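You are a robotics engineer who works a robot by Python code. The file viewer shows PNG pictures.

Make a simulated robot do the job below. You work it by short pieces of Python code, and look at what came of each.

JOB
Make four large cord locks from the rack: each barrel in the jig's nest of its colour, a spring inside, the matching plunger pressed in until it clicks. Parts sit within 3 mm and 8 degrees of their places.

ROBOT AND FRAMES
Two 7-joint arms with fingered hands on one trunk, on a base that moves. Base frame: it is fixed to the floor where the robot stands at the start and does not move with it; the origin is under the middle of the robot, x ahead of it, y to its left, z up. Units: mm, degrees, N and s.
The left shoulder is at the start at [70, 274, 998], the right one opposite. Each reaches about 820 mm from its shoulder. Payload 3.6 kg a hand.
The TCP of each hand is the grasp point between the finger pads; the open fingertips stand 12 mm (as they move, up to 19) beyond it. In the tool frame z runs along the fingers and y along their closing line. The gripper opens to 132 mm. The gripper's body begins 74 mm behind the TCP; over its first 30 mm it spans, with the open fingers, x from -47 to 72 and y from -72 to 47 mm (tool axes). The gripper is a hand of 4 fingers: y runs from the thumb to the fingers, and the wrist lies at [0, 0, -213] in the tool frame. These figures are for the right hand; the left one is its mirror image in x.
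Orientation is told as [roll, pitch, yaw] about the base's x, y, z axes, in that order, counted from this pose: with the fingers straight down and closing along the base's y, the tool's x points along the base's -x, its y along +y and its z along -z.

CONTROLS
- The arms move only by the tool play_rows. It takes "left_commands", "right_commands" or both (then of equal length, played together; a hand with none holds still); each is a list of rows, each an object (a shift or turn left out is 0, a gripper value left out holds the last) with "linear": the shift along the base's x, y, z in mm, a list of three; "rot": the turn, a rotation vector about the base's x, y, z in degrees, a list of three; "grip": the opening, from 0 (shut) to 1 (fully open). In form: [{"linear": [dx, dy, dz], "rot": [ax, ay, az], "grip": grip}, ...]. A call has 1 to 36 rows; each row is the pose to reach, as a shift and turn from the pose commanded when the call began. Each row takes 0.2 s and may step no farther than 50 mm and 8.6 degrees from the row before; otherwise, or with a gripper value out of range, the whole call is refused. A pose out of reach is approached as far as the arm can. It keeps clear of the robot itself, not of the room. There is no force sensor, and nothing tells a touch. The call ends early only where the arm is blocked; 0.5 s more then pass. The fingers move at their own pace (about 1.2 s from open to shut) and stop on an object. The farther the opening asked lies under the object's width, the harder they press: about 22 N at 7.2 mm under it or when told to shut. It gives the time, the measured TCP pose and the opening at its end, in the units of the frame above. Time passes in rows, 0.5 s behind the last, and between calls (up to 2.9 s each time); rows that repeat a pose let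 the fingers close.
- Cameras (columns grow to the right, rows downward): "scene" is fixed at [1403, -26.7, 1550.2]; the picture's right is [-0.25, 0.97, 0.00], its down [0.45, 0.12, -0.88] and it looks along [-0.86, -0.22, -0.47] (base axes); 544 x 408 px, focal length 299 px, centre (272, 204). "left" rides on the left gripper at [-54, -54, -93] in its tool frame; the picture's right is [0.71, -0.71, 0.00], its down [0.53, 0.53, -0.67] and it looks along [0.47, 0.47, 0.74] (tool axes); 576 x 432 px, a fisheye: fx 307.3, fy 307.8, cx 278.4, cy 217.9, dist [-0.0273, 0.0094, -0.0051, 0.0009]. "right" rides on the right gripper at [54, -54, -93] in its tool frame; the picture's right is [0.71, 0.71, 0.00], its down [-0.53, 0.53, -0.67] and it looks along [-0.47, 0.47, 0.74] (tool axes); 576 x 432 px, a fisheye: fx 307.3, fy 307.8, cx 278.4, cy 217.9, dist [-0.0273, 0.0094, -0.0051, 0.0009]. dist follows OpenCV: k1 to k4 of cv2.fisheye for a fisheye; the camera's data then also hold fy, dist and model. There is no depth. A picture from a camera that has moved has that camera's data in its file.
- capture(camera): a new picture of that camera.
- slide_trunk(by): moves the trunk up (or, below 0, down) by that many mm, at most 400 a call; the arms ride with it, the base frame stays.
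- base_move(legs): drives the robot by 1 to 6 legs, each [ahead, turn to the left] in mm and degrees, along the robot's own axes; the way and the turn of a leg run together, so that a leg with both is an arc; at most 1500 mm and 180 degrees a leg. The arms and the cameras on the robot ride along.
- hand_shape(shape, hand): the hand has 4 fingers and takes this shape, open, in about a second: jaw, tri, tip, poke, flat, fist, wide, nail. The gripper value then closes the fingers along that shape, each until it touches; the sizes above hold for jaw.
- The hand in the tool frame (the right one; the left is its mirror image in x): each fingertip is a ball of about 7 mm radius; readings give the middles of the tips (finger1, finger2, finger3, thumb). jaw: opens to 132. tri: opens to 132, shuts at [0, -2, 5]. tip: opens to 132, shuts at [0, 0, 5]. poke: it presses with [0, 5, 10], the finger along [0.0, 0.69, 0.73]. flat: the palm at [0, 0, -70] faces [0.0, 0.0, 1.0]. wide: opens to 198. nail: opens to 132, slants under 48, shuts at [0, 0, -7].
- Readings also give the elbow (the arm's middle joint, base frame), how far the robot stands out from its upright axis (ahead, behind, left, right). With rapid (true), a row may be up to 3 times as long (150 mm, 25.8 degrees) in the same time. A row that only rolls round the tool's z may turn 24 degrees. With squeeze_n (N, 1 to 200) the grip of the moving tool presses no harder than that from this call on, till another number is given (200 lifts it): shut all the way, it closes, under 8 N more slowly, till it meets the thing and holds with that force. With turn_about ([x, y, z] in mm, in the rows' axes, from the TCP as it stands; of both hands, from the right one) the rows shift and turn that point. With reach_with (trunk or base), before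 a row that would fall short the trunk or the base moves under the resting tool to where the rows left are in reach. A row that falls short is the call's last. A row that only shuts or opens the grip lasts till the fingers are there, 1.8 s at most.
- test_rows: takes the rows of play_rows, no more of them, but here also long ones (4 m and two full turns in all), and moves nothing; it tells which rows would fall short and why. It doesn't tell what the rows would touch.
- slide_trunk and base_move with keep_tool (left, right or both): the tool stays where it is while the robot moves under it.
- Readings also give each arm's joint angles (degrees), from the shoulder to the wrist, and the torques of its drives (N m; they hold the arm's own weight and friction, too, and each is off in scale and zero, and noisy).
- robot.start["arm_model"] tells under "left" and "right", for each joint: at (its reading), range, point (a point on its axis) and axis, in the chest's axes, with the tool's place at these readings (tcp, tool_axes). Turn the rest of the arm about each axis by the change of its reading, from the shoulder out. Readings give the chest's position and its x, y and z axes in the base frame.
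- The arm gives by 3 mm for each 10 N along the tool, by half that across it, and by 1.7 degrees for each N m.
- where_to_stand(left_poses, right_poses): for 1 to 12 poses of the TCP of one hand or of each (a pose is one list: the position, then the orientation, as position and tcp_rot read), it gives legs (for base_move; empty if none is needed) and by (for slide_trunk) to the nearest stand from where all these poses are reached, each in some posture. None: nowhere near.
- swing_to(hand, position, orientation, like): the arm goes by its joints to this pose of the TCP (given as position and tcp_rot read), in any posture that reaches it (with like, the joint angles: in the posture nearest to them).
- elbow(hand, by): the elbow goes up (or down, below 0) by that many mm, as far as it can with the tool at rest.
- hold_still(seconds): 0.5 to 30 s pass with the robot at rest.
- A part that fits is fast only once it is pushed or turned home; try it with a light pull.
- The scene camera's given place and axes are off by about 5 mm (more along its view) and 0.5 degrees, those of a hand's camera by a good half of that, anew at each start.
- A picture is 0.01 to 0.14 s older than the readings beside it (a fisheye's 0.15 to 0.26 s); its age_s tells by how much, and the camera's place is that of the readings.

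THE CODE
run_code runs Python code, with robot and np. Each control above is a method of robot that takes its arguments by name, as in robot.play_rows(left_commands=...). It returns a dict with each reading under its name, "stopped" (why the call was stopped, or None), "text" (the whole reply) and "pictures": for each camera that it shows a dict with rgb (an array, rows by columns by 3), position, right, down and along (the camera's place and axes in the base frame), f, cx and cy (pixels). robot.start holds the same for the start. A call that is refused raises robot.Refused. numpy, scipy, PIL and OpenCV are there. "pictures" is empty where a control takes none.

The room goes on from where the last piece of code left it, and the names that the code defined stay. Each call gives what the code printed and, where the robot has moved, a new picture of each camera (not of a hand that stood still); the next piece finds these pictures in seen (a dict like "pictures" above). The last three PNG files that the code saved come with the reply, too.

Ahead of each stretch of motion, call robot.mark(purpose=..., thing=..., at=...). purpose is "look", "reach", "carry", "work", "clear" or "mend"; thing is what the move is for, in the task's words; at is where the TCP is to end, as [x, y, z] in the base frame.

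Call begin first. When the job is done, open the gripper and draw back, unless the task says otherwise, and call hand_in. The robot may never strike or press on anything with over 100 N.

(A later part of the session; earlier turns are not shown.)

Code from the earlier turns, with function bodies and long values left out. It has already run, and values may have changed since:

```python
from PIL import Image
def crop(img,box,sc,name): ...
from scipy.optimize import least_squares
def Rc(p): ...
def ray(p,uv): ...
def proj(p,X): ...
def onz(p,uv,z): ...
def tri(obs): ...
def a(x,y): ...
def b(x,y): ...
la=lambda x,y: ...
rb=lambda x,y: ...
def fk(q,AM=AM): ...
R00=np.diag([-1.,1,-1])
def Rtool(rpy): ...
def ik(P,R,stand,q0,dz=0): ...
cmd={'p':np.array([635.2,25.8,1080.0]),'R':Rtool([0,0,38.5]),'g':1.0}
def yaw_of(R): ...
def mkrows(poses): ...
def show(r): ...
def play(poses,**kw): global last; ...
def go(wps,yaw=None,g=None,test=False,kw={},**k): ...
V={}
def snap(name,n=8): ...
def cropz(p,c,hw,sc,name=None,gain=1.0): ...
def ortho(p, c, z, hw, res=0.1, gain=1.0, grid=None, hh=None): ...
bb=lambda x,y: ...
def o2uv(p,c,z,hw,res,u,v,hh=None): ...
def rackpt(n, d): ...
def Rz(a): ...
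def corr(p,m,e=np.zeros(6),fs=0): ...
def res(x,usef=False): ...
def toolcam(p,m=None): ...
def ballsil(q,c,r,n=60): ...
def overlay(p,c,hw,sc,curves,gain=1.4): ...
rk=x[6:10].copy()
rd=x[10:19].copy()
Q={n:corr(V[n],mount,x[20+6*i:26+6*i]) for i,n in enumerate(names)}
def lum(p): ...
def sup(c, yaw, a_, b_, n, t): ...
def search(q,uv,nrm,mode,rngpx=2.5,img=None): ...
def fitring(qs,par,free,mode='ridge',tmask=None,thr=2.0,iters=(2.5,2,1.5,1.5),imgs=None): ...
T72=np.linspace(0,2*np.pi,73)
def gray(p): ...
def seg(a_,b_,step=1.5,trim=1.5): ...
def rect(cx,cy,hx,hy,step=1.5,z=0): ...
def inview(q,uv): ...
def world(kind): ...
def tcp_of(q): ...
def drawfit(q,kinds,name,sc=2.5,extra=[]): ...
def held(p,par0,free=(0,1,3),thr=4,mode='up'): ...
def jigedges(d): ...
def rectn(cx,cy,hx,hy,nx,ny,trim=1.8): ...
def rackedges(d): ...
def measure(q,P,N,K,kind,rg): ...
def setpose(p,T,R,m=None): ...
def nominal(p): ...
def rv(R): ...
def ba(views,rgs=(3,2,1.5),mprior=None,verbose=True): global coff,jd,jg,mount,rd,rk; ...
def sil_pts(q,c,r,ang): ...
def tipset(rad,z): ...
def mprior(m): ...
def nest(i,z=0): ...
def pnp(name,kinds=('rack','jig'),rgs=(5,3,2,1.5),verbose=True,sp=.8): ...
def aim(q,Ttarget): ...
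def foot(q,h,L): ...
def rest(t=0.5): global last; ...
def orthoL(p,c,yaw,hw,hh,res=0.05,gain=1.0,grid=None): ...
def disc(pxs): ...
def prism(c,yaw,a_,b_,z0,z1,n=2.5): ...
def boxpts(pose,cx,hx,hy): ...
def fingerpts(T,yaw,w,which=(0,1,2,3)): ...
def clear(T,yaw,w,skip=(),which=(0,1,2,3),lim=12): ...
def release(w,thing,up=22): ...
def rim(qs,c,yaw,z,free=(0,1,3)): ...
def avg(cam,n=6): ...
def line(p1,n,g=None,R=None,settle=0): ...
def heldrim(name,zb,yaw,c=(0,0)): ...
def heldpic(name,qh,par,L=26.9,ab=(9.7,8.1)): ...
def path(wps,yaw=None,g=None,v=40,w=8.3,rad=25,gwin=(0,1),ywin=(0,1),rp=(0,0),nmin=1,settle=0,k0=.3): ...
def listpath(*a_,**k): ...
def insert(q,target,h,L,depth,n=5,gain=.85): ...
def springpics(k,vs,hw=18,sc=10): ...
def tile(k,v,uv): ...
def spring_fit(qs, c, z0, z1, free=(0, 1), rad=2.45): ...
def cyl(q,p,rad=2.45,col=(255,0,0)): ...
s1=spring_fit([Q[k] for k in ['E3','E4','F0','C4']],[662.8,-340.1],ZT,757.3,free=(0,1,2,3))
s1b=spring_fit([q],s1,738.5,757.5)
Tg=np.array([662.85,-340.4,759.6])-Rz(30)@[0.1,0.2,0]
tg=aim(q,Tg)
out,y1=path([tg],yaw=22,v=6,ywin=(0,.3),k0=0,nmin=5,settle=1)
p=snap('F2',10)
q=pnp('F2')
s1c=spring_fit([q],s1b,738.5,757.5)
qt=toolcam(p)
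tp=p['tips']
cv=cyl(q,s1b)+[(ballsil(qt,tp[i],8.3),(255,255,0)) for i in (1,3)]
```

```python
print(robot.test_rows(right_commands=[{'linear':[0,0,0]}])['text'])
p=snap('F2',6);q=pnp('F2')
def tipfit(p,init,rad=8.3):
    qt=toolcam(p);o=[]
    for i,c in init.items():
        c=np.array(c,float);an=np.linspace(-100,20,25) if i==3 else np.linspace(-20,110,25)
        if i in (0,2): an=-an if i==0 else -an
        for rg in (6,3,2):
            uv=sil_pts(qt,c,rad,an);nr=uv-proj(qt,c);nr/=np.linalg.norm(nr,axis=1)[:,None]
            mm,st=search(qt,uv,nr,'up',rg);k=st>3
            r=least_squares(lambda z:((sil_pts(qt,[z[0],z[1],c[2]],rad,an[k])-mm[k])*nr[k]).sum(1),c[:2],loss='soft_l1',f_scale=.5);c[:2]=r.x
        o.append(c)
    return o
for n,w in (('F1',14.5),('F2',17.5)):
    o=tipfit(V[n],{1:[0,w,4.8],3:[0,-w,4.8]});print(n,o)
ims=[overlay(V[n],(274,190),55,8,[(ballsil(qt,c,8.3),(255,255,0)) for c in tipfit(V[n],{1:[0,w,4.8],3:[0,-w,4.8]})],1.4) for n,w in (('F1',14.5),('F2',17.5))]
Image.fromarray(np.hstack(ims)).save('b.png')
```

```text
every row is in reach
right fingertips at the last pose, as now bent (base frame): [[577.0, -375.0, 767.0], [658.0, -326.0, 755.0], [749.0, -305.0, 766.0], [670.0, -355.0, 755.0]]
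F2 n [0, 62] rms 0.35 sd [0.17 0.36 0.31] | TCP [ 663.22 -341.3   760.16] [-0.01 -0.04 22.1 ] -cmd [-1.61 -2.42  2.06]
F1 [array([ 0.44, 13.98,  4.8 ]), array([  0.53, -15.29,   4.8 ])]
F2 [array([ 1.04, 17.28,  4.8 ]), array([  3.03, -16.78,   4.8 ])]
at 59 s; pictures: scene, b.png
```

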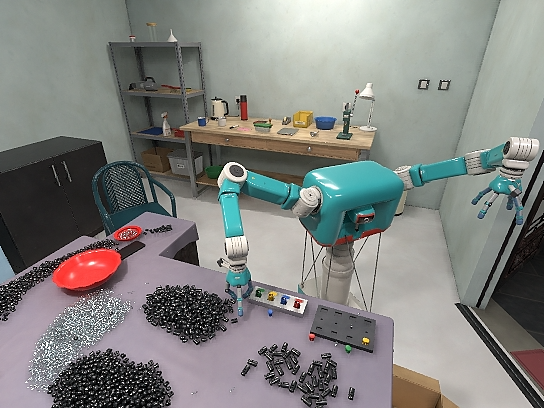

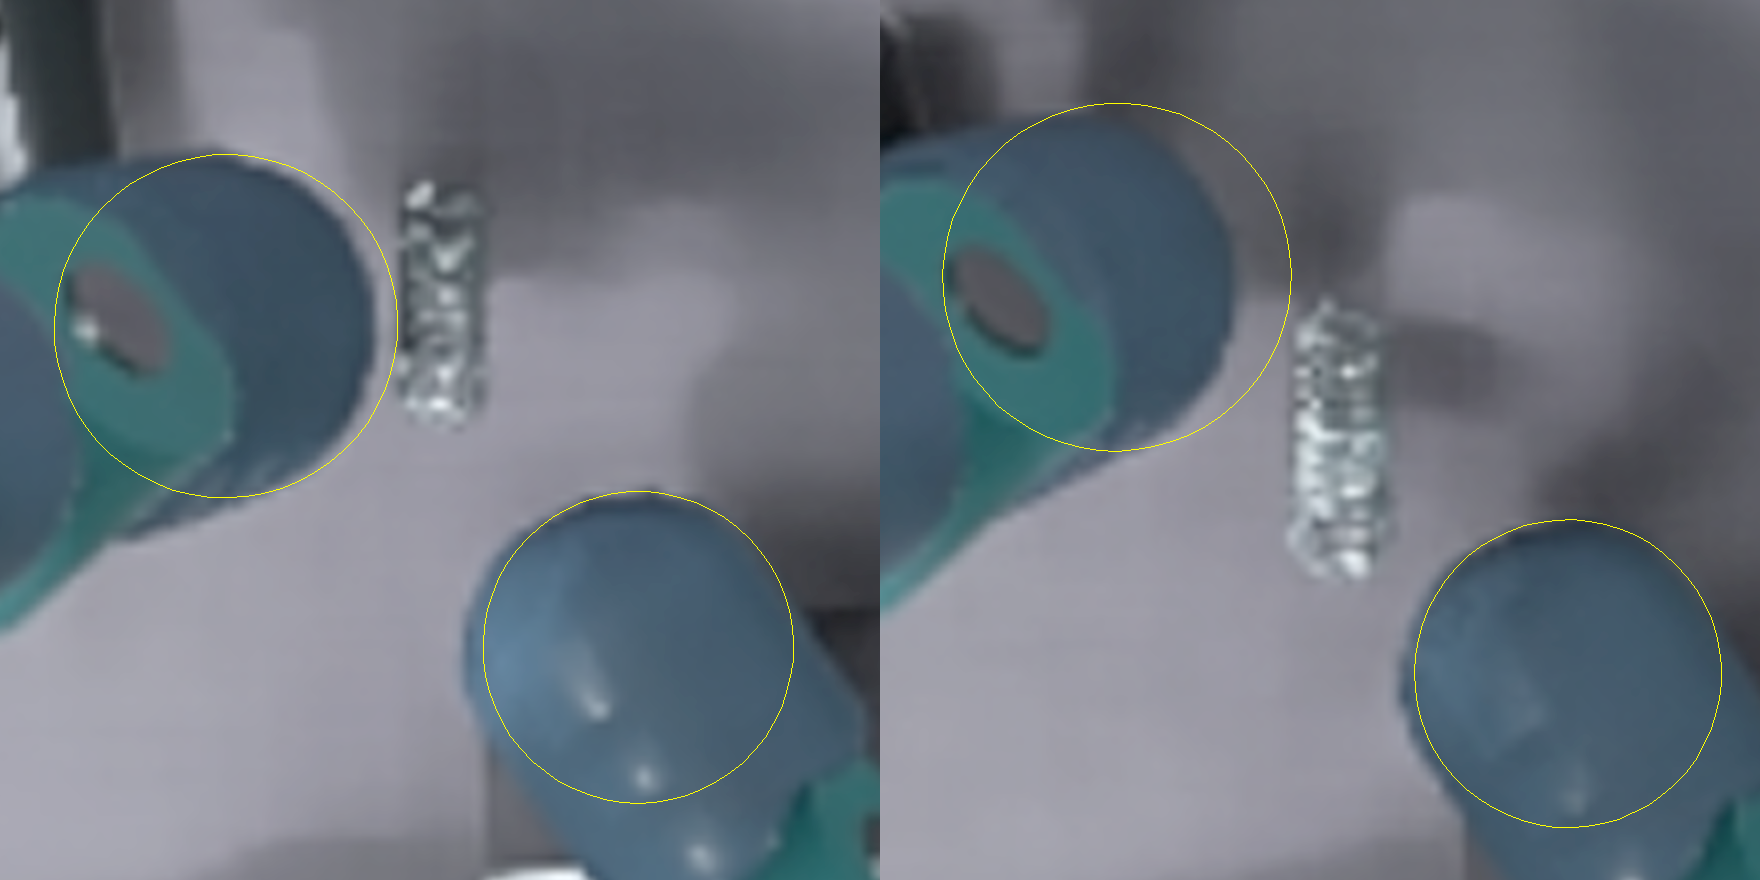

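```python
tg=cmd['p']+Rz(22)@[0.2,0.9,0]+[0,0,-0.5]
r=play([(tg,cmd['R'],11/132),(tg,cmd['R'],11/132),(tg,cmd['R'],0.0),(tg,cmd['R'],0.0)],squeeze_n=4)
p=snap('F3',10);q=pnp('F3')
qt=toolcam(p);tp=p['tips']
cv=cyl(q,s1b)+[(ballsil(qt,tp[i],8.3),(255,255,0)) for i in (1,3)]
Image.fromarray(np.hstack([overlay(p,(274,190),40,11,cv,1.5),cropz(p,(274,190),40,11,gain=1.5)])).save('b.png')
```

```text
t 61.1 stop None | pos [663.7, -339.1, 760.5] rot [-0.1, 0.0, 22.1] w 0.1 | cmd [ 664.68 -337.97  757.6 ] [ 0.  0. 22.]
  tips [[87.5, -0.3, -2.3], [0.1, 7.1, 6.2], [-90.4, -0.1, -4.1], [-0.5, -7.2, 5.6]] q [68.8, 130.0, -93.2, 111.2, -70.5, 59.7, 96.8] tq [1.63, 5.75, 3.95, -1.61, 0.02, 0.24, -0.01]
F3 n [0, 37] rms 0.35 sd [0.19 0.43 0.36] | TCP [ 663.13 -340.13  759.4 ] [-0.06 -0.   22.14] -cmd [-1.56 -2.16  1.8 ]
at 61 s; pictures: scene, right, b.png
```

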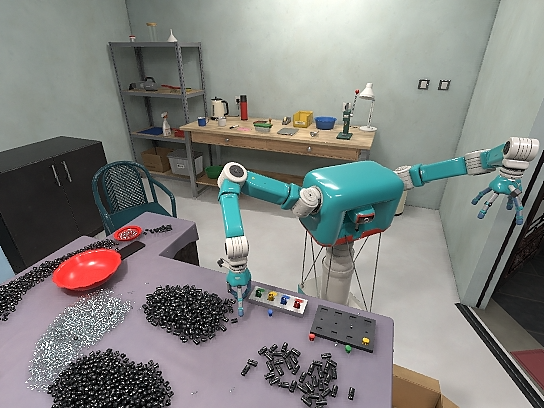

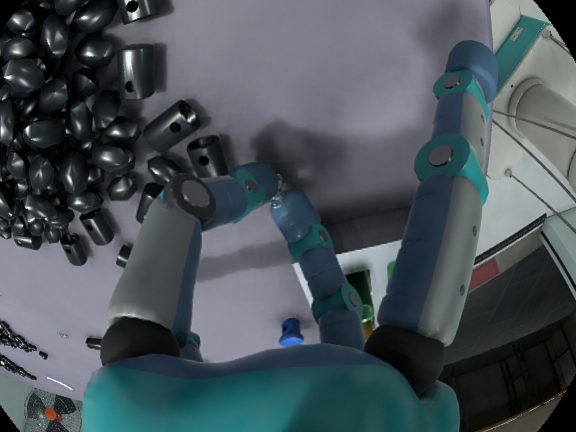

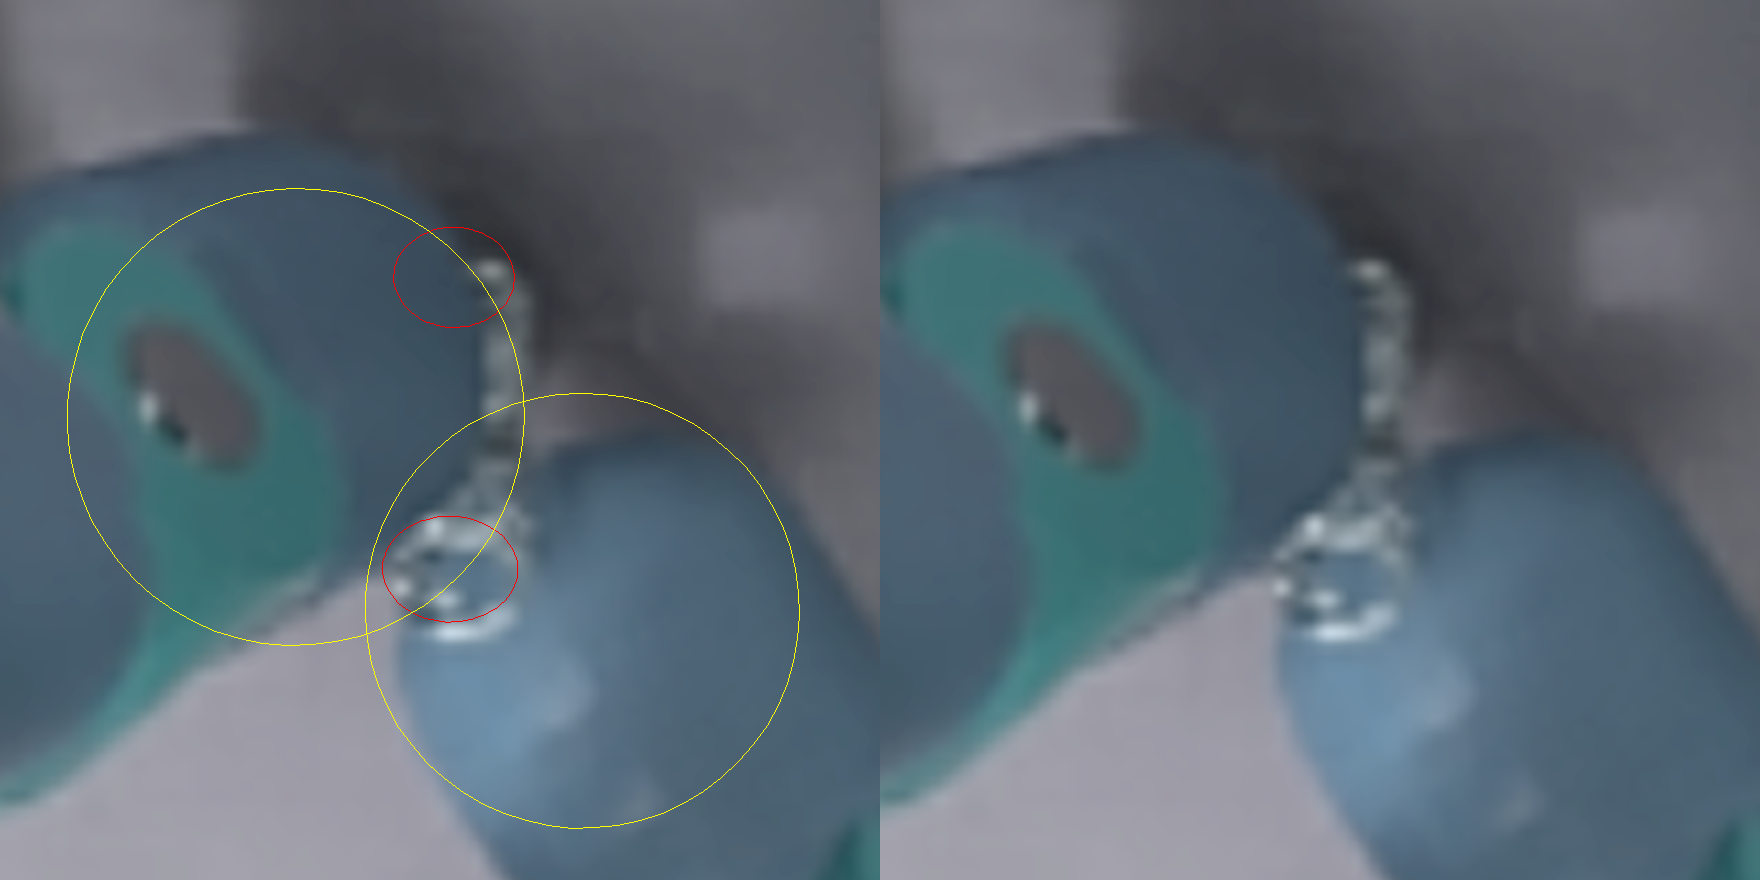

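```python
def inhand(q,X): return R00@q['TR'].T@(np.array(X)-q['T'])
hs=inhand(q,onz(q,(234+457/11-.5,150+578/11-.5),757.5));print('spring top in hand',hs)
RIM={}
for i,vs in [(1,['F0']),(2,['E1','E2','E3']),(3,['C1','C2','D1','D2']),(4,['E2'])]:
    print(i,nest(i));RIM[i]=rim([Q[v] for v in vs],nest(i),-6.3,777.8)
hs=np.array([0.2,0.5,-1.9]);LS=19
yw=30
Tt=nest(1)*[1,1,0]+[0,0,791.3]-Rz(yw)@(hs*[1,1,0])
OFF=np.array([-1.3,-1.9,1.6])
p0=cmd['p'].copy()
robot.mark(purpose="carry",thing="spring",at=[float(v) for v in Tt])
r=go([p0+[0,0,56],Tt-OFF+[0,0,24],Tt-OFF],yaw=yw,v=16,rad=14,ywin=(.2,.7),k0=.1)
p=snap('F4',10);q=pnp('F4')
print('foot-nest',foot(q,hs,LS)-nest(1,17.7))
cv=[(proj(q,sup(nest(1,17.7),-6.3,8.95,7.25,2.5,T72)),(255,255,255))]
Image.fromarray(np.hstack([overlay(p,(274,185),40,11,cv,1.5),cropz(p,(274,185),40,11,gain=1.5)])).save('b.png')
```

```text
spring top in hand [-0.38  0.14 -1.9 ]
1 [ 646.53 -274.87  760.09]
   ridge [ 646.13 -274.22  777.8    -2.99] [0.1  0.13 3.19] 0.46 61
   up [ 646.04 -274.27  777.8     7.68] [0.08 0.11 2.34] 0.45 60
2 [ 651.79 -227.07  760.09]
   ridge [ 651.72 -227.26  777.8   -10.58] [0.04 0.07 1.42] 0.32 192
   up [ 651.83 -227.46  777.8   -12.23] [0.06 0.1  1.9 ] 0.42 189
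3 [ 657.05 -179.28  760.09]
   ridge [ 656.64 -178.71  777.8    -4.03] [0.03 0.04 1.04] 0.43 237
   up [ 656.96 -179.38  777.8   -10.08] [0.06 0.08 1.74] 0.61 231
4 [ 662.31 -131.49  760.09]
   ridge [ 661.24 -132.94  777.8   -35.51] [0.21 0.2  3.17] 0.5 62
   up [ 661.27 -132.39  777.8    -8.67] [0.19 0.28 7.36] 0.52 49
t 64.3 stop None | pos [647.6, -273.6, 794.1] rot [0.1, -0.2, 30.1] w 0.1 | cmd [ 647.91 -273.5   789.7 ] [ 0.  0. 30.]
  tips [[87.3, -0.6, -1.4], [0.1, 7.1, 6.2], [-87.9, -0.5, -3.3], [0.5, -7.7, 6.0]] q [70.4, 129.5, -83.4, 120.2, -72.3, 66.5, 102.4] tq [1.11, 5.66, 2.9, -0.97, -0.12, 0.29, 0.0]
F4 n [21, 186] rms 0.34 sd [0.1 0.1 0.2] | TCP [ 646.67 -274.25  792.6 ] [ 0.   -0.21 29.97] -cmd [-1.24 -0.76  2.9 ]
foot-nest [ 0.13  1.18 -6.09]
at 64 s; pictures: scene, right, b.png
```

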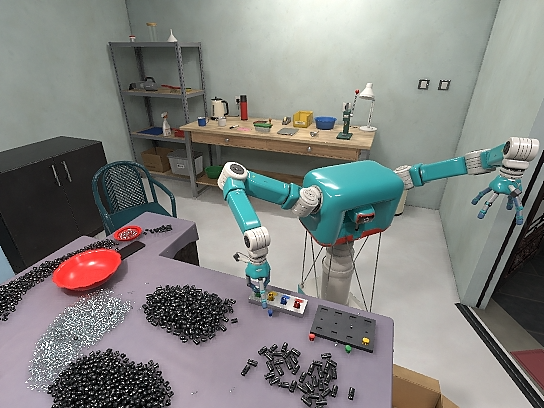

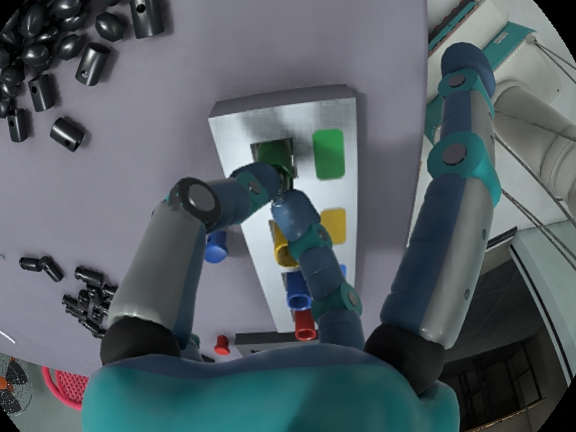

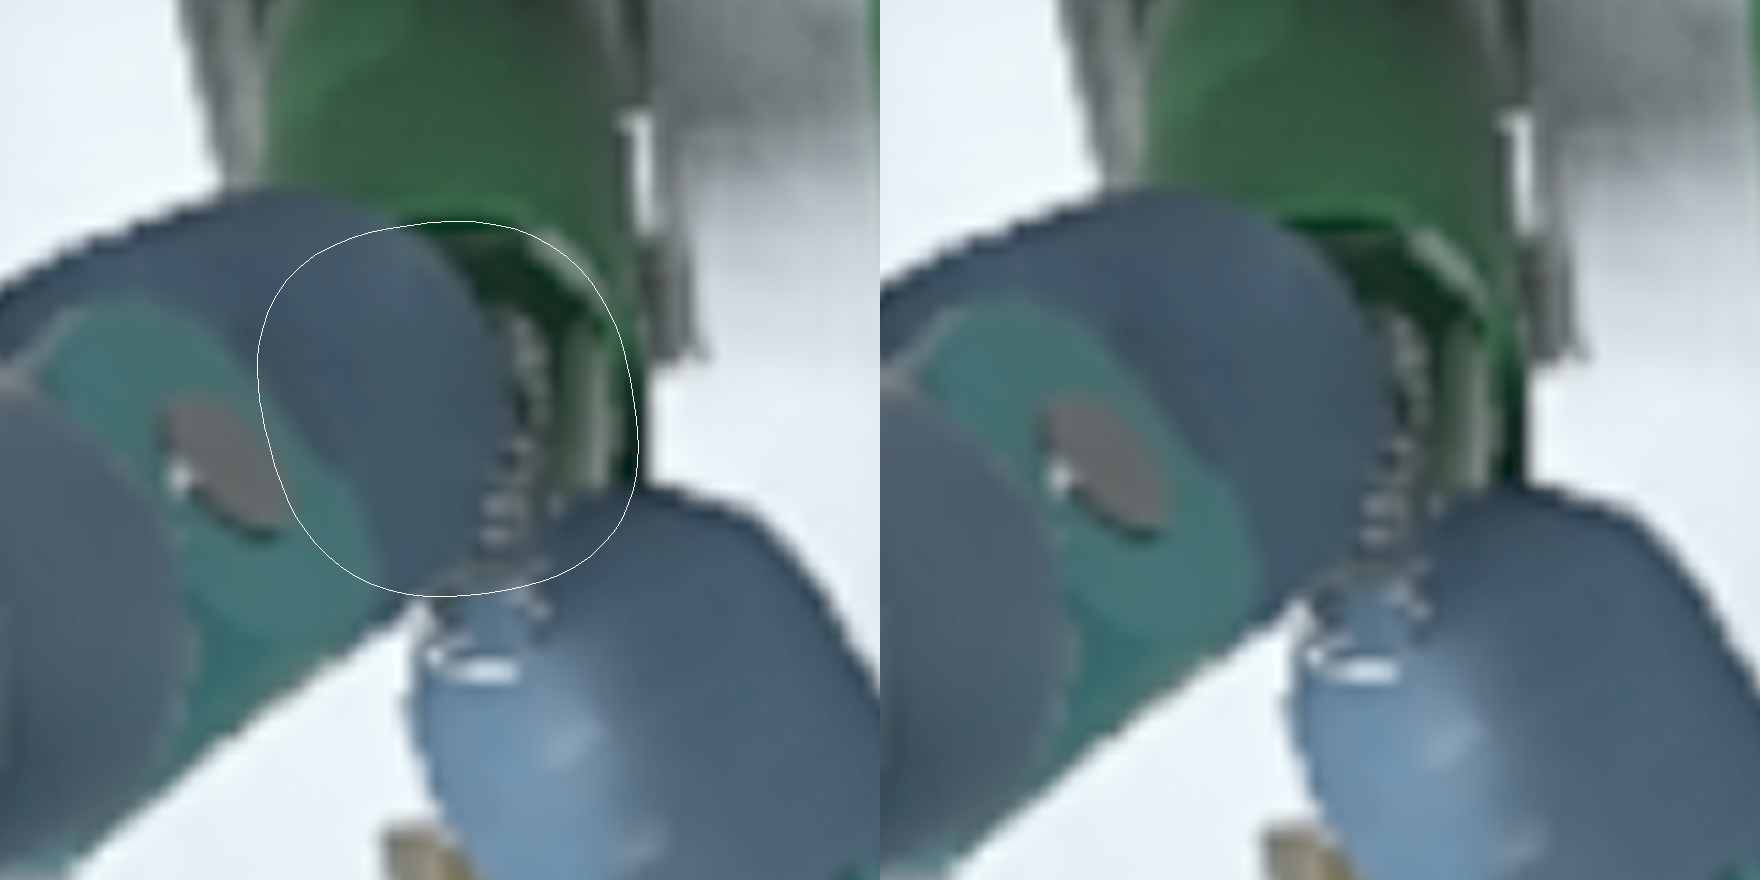

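```python
tg=cmd['p']+[0.2,-1.0,1.8]
robot.mark(purpose="clear",thing="spring",at=[646.6,-275,793])
r=play([(tg,cmd['R'],None),(tg,cmd['R'],None),(tg,cmd['R'],16/132)])
p=snap('F5',10);q=pnp('F5')
cv=[(proj(q,sup(nest(1,17.7),-6.3,8.95,7.25,2.5,T72)),(255,255,255))]
Image.fromarray(np.hstack([overlay(p,(274,185),40,11,cv,1.5),cropz(p,(274,185),40,11,gain=2)])).save('b.png')
```

```text
t 65.8 stop None | pos [646.8, -274.9, 794.0] rot [0.0, 0.0, 30.1] w 15.6 | cmd [ 648.11 -274.5   791.5 ] [ 0.  0. 30.]
  tips [[94.3, 0.2, -7.6], [-0.6, 15.3, 5.1], [-88.4, 0.2, -2.5], [-0.8, -15.1, 5.8]] q [70.3, 129.7, -83.3, 120.1, -72.1, 66.8, 102.1] tq [1.95, 5.69, 3.97, -1.0, 0.04, 0.28, 0.01]
F5 n [21, 179] rms 0.31 sd [0.1 0.1 0.2] | TCP [ 646.47 -276.29  793.51] [-0.05 -0.11 29.97] -cmd [-1.64 -1.79  2.01]
at 66 s; pictures: scene, right, b.png
```

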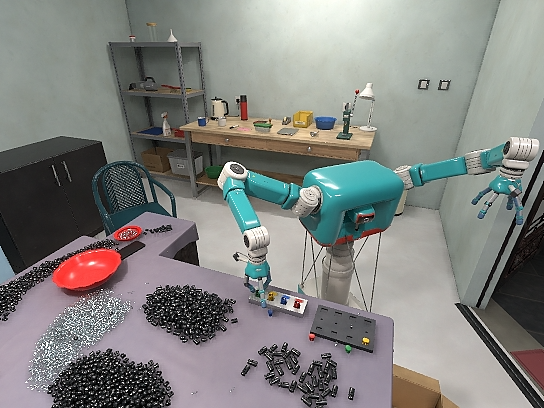

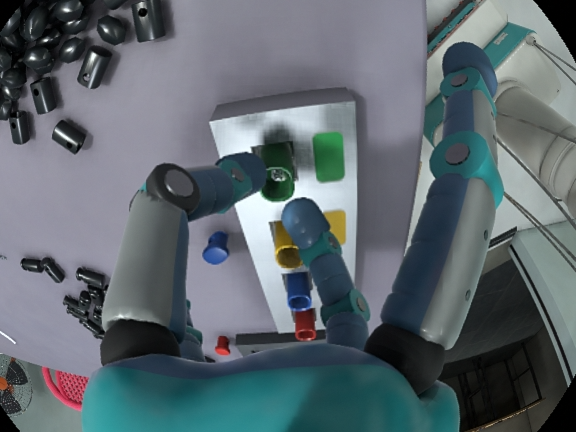

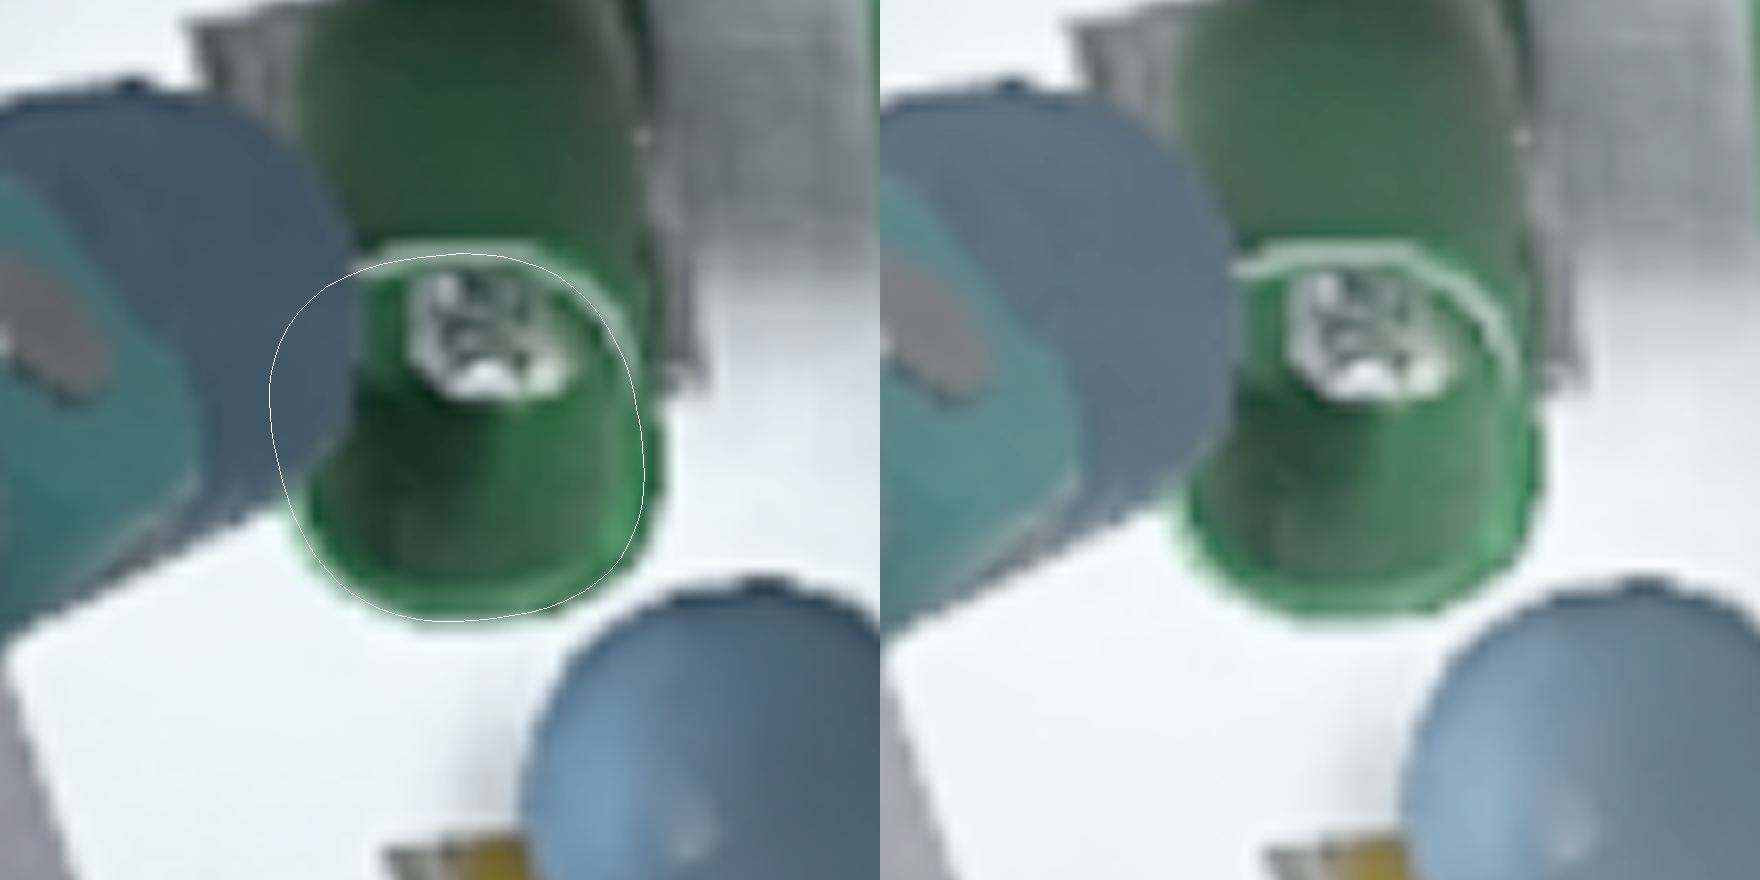

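```python
def onaxis(q,uv,c):
    d=ray(q,uv);o=q['position'];t=((np.array(c[:2])-o[:2])@d[:2])/(d[:2]@d[:2]);X=o+t*d;return X-np.r_[c[:2],0]
print('spring top',onaxis(q,(234+470/11-.5,145+330/11-.5),nest(1)))
s3=spring_fit([Q[k] for k in ['A2','A3','A4','A5']],[701,53],752,765.3,free=(0,1,3));print(s3)
s4=spring_fit([Q[k] for k in ['A1','A2','A4']],[638.9,77.7],747,757.6,free=(0,1,3));print(s4,Rz(-rk[3])@(np.r_[s4[:2],0]-rk[:3]*[1,1,0]),rd[7])
s2=spring_fit([Q[k] for k in ['A1','D1']],[769.6,9.9],738.5,757.6,free=(0,1,3));print(s2,Rz(-rk[3])@(np.r_[s2[:2],0]-rk[:3]*[1,1,0]))
HP=np.array([0.2,0.7,0]);yw=84
T=np.array([701.2,52.9,768.6])-Rz(yw)@HP
OFF=np.array([-1.1,-0.9,1.7])
p0=cmd['p'].copy()
robot.mark(purpose="reach",thing="spring",at=[float(v) for v in T])
r=go([p0+[0,0,18],T-OFF+[0,0,36],T-OFF],yaw=yw,v=45,rad=14,ywin=(.1,.65),settle=1)
p=snap('G1',12);q=pnp('G1')
s3b=spring_fit([q],s3,752,765.3);print(s3b,inhand(q,np.r_[s3b[:2],765.3]))
drawfit(q,['rack'],'a.png',extra=cyl(q,s3b)+cyl(q,s4))
```

```text
spring top [ -0.39   0.11 769.53]
[702.15  53.65 752.   768.9 ]
[638.27  77.67 747.   757.19] [-64.92  42.12   0.  ] 60.18802690224681
[769.93   9.87 738.5  757.39] [ 73.35 -10.91   0.  ]
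t 68.7 stop None | pos [701.5, 51.0, 768.6] rot [0.0, 0.0, 84.1] w 15.9 | cmd [702.98  53.53 766.9 ] [ 0.  0. 84.]
  tips [[95.5, 0.4, -8.0], [-0.6, 15.3, 5.1], [-96.6, 0.3, -8.9], [-0.8, -15.1, 5.8]] q [81.7, 71.2, -71.8, 94.5, -85.9, 84.7, 85.4] tq [12.0, 6.08, 5.43, -0.07, -0.02, 0.18, 0.08]
G1 n [288, 0] rms 0.39 sd [0.04 0.05 0.08] | TCP [701.21  53.02 767.86] [-0.02  0.   84.11] -cmd [-1.77 -0.51  0.96]
[701.13  52.25 752.   765.3 ] [-0.78  0.   -2.56]
at 69 s; pictures: scene, right, a.png
```

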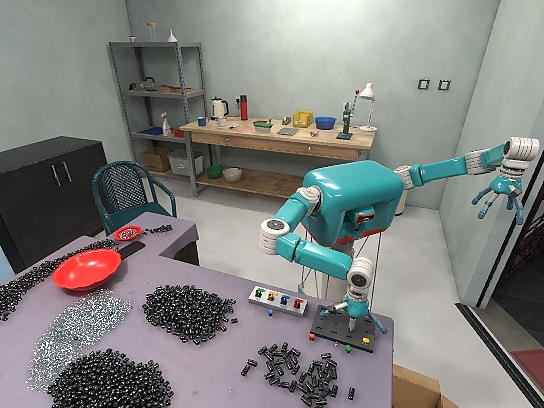

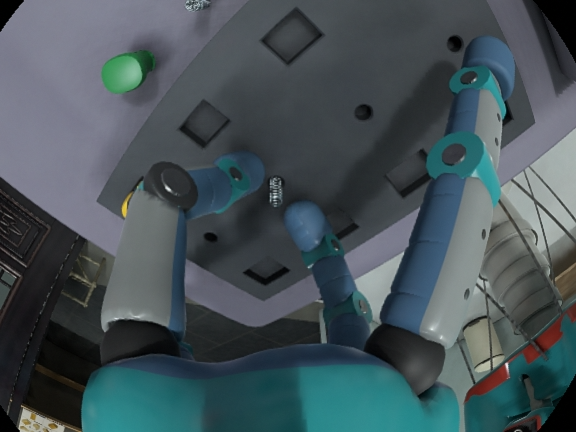

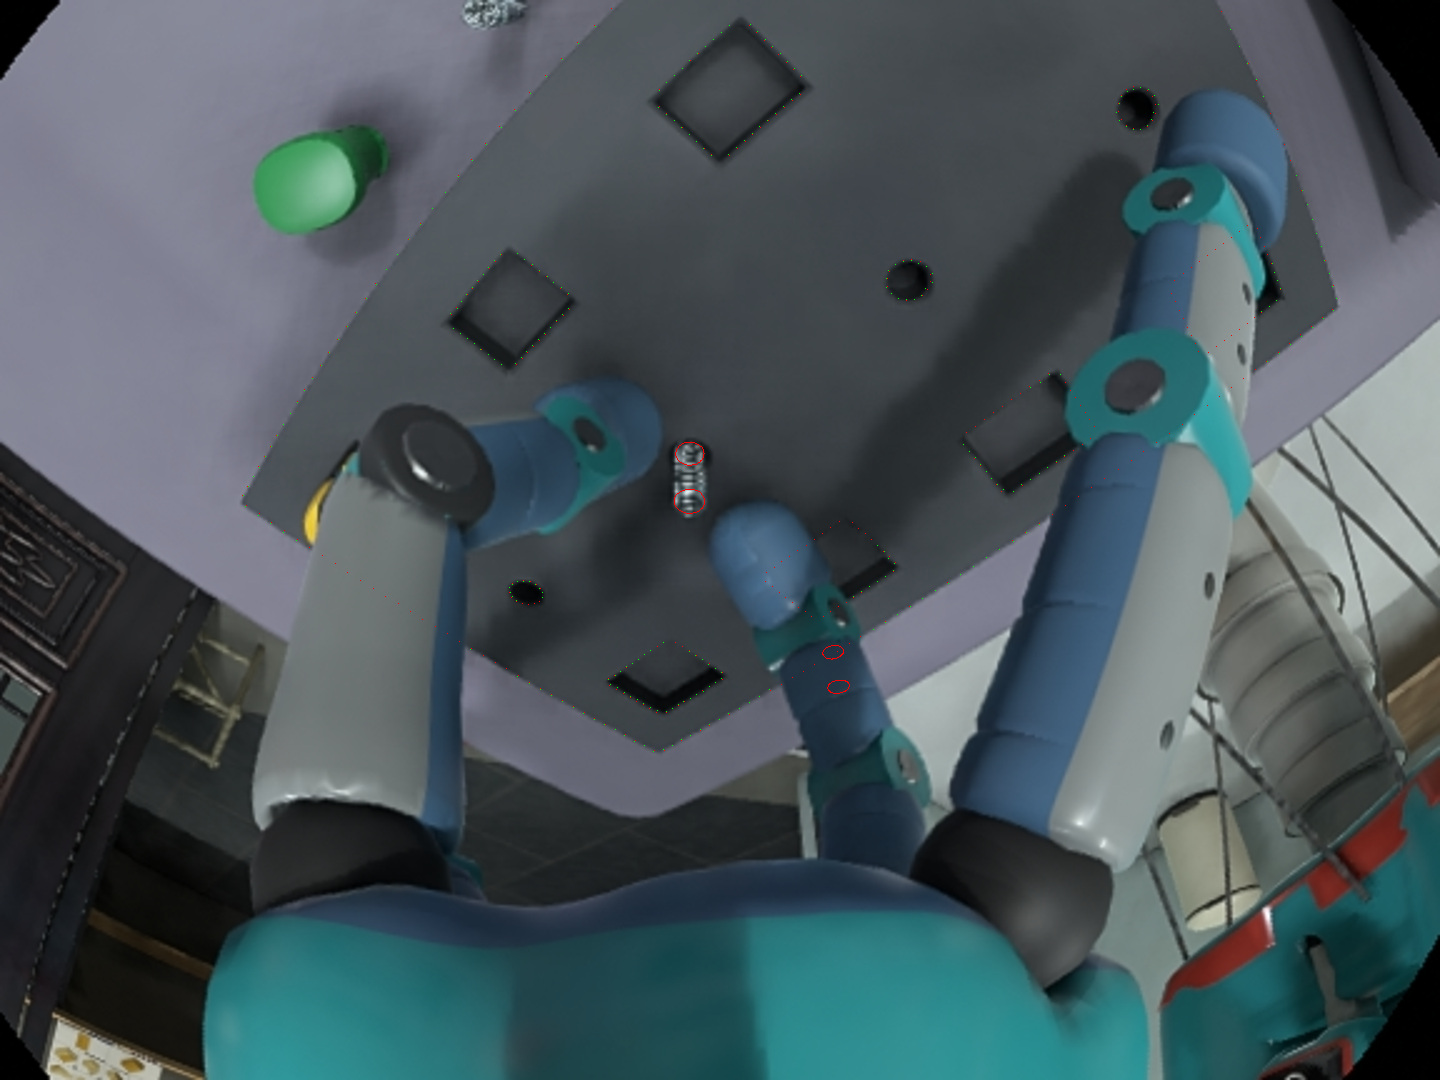

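```python
def pinch(d,sq=4):
    tg=cmd['p']+d
    return play([(tg,cmd['R'],11/132),(tg,cmd['R'],11/132),(tg,cmd['R'],0.0),(tg,cmd['R'],0.0)],squeeze_n=sq)
r=pinch(Rz(84)@[-0.9,-0.5,0]+[0,0,0.8])
p=snap('G2',10);q=pnp('G2')
cv=cyl(q,s3b)
Image.fromarray(np.hstack([overlay(p,(274,190),40,11,cv,1.5),cropz(p,(274,190),40,11,gain=1.5)])).save('b.png')
```

```text
t 70.7 stop None | pos [701.2, 51.7, 769.1] rot [0.0, 0.0, 84.1] w 0.0 | cmd [703.38  52.58 767.7 ] [ 0.  0. 84.]
  tips [[87.3, -0.1, -1.9], [0.0, 7.7, 6.0], [-85.1, -0.4, -2.6], [-0.3, -6.3, 5.7]] q [81.7, 71.2, -71.7, 94.4, -85.8, 84.8, 85.3] tq [12.31, 5.51, 5.2, -0.41, 0.01, 0.23, 0.03]
G2 n [284, 0] rms 0.43 sd [0.05 0.06 0.08] | TCP [701.84  51.93 768.34] [-0.07 -0.01 84.12] -cmd [-1.54 -0.65  0.64]
at 71 s; pictures: scene, right, b.png
```

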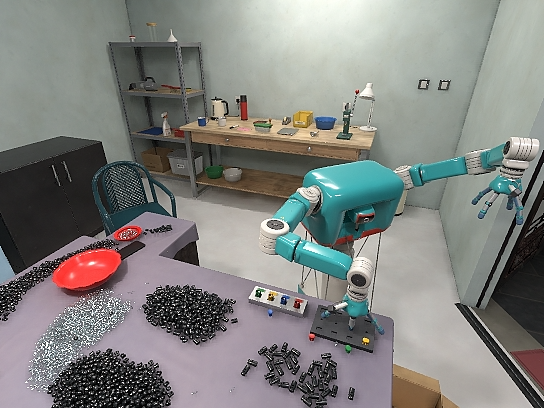

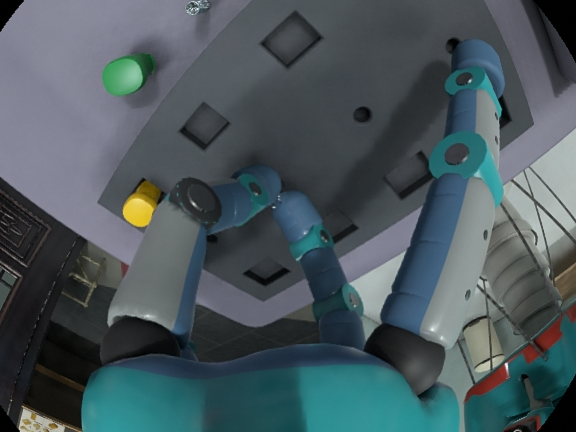

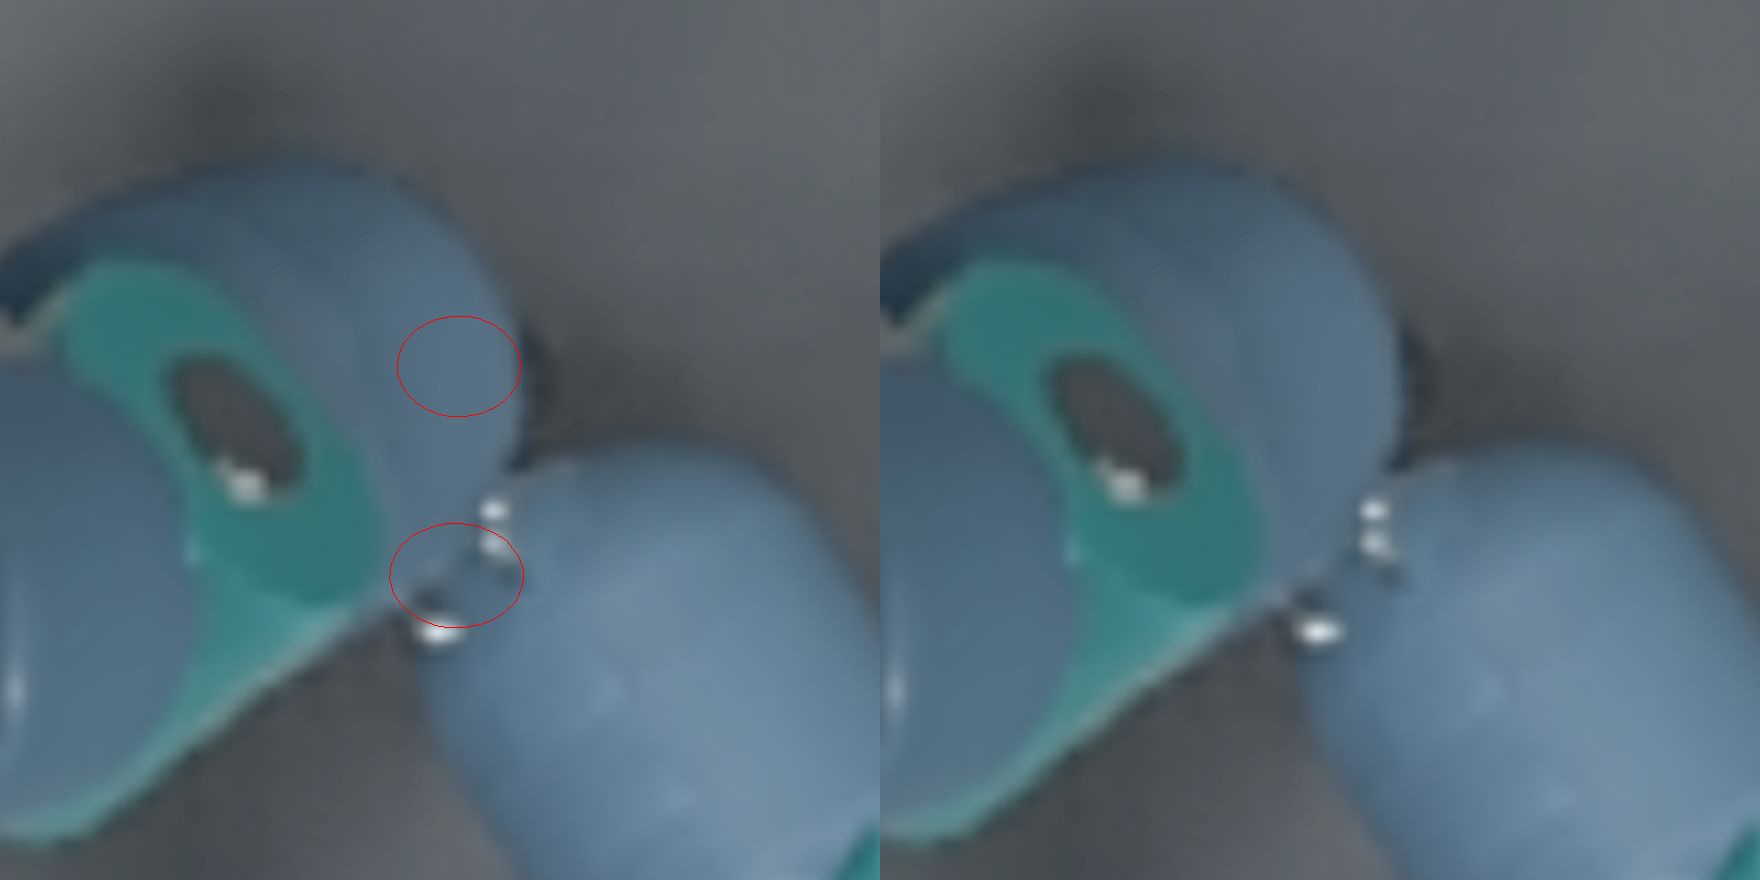

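```python
hs=np.array([0.2,0.6,-3.0]);LS=18.6
def carry_spring(i,yw,name,up=50,rp=(0,0),OFF=np.array([-1.1,-0.8,1.6])):
    Tt=nest(i)*[1,1,0]+[0,0,793.6]-Rz(yw)@(hs*[1,1,0])
    p0=cmd['p'].copy()
    robot.mark(purpose="carry",thing="spring",at=[float(v) for v in Tt])
    r=go([p0+[0,0,up],Tt-OFF+[0,0,24],Tt-OFF],yaw=yw,v=30,rad=14,ywin=(.2,.7),k0=.05,settle=1,rp=rp)
    p=snap(name,10);q=pnp(name)
    print('foot-rim',foot(q,hs,LS)-nest(i,17.7))
    cv=[(proj(q,sup(nest(i,17.7),-6.3,8.95,7.25,2.5,T72)),(255,255,255))]
    Image.fromarray(np.hstack([overlay(p,(274,185),40,11,cv,1.5),cropz(p,(274,185),40,11,gain=1.8)])).save('b.png')
    return q
q=carry_spring(4,125,'G3')
```

```text
t 74.0 stop None | pos [660.9, -130.9, 793.8] rot [0.1, -0.1, 124.9] w 0.0 | cmd [ 664.02 -130.51  792.  ] [  0.   0. 125.]
  tips [[82.6, 0.1, 1.1], [0.0, 7.7, 6.0], [-83.7, -0.2, 0.0], [-0.3, -6.3, 5.7]] q [69.7, 106.9, -67.8, 119.2, -77.9, 76.5, 33.1] tq [6.64, 5.82, 4.66, -0.52, 0.01, 0.11, 0.07]
G3 n [294, 169] rms 0.31 sd [0.07 0.07 0.08] | TCP [ 662.29 -132.42  792.54] [ -0.01  -0.19 124.83] -cmd [-1.73 -1.91  0.54]
foot-rim [-0.66 -1.05 -6.85]
at 74 s; pictures: scene, right, b.png
```

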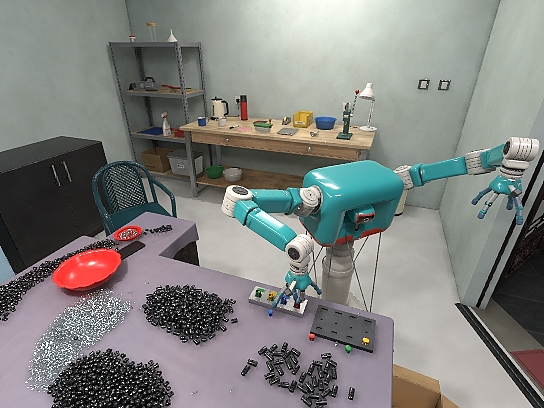

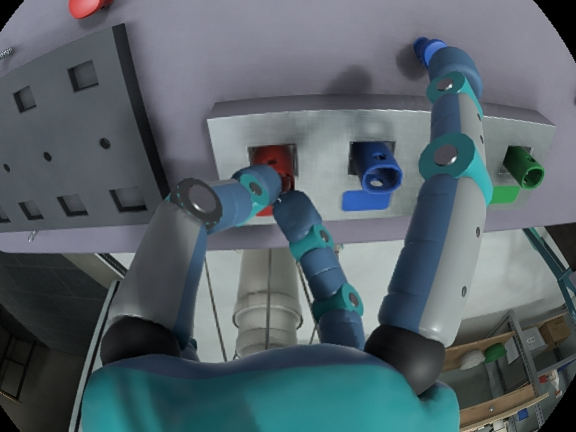

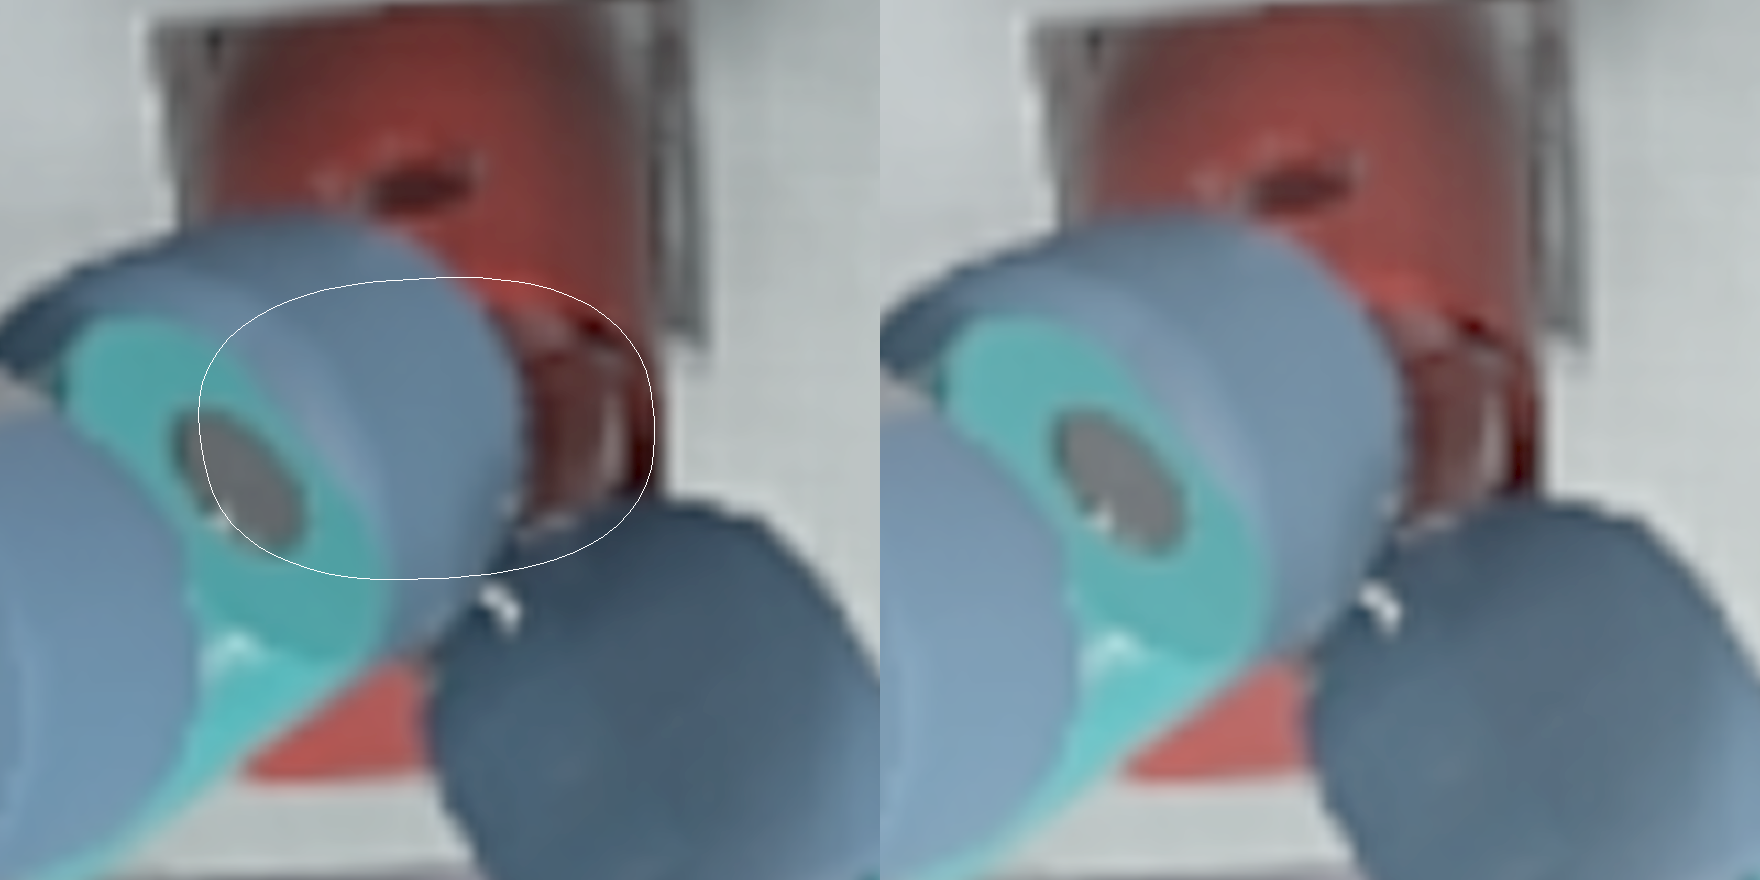

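```python
def drop_spring(i,q,name,gain=.65,dz=0.0):
    d=nest(i,17.7)-foot(q,hs,LS);tg=cmd['p']+[d[0]*gain,d[1]*gain,dz]
    robot.mark(purpose="clear",thing="spring",at=[float(v) for v in tg])
    r=play([(tg,cmd['R'],None),(tg,cmd['R'],None),(tg,cmd['R'],16/132)])
    p=snap(name,10);q=pnp(name)
    cv=[(proj(q,sup(nest(i,17.7),-6.3,8.95,7.25,2.5,T72)),(255,255,255))]+cyl(q,np.r_[nest(i)[:2],769.6,769.6])
    Image.fromarray(np.hstack([overlay(p,(274,185),40,11,cv,1.5),cropz(p,(274,185),40,11,gain=2)])).save('b.png')
    return q
q=drop_spring(4,q,'G4',dz=.4)
Image.fromarray(ortho(Q['E1'],(840,10),750,70,0.15,1.3,10,hh=70)).save('a.png')
```

```text
t 75.9 stop None | pos [663.2, -131.3, 794.1] rot [0.1, -0.1, 124.9] w 14.8 | cmd [ 664.45 -129.83  792.4 ] [  0.   0. 125.]
  tips [[92.6, 0.5, -5.4], [-0.4, 14.7, 6.0], [-96.6, -0.4, -8.7], [0.2, -14.6, 6.2]] q [69.7, 106.7, -67.7, 119.0, -77.9, 76.6, 33.1] tq [6.31, 6.87, 4.71, -0.86, 0.01, 0.19, -0.01]
G4 n [270, 176] rms 0.33 sd [0.07 0.07 0.08] | TCP [ 662.91 -131.31  792.82] [ -0.07  -0.17 124.83] -cmd [-1.54 -1.49  0.42]
at 76 s; pictures: scene, right, b.png, a.png
```

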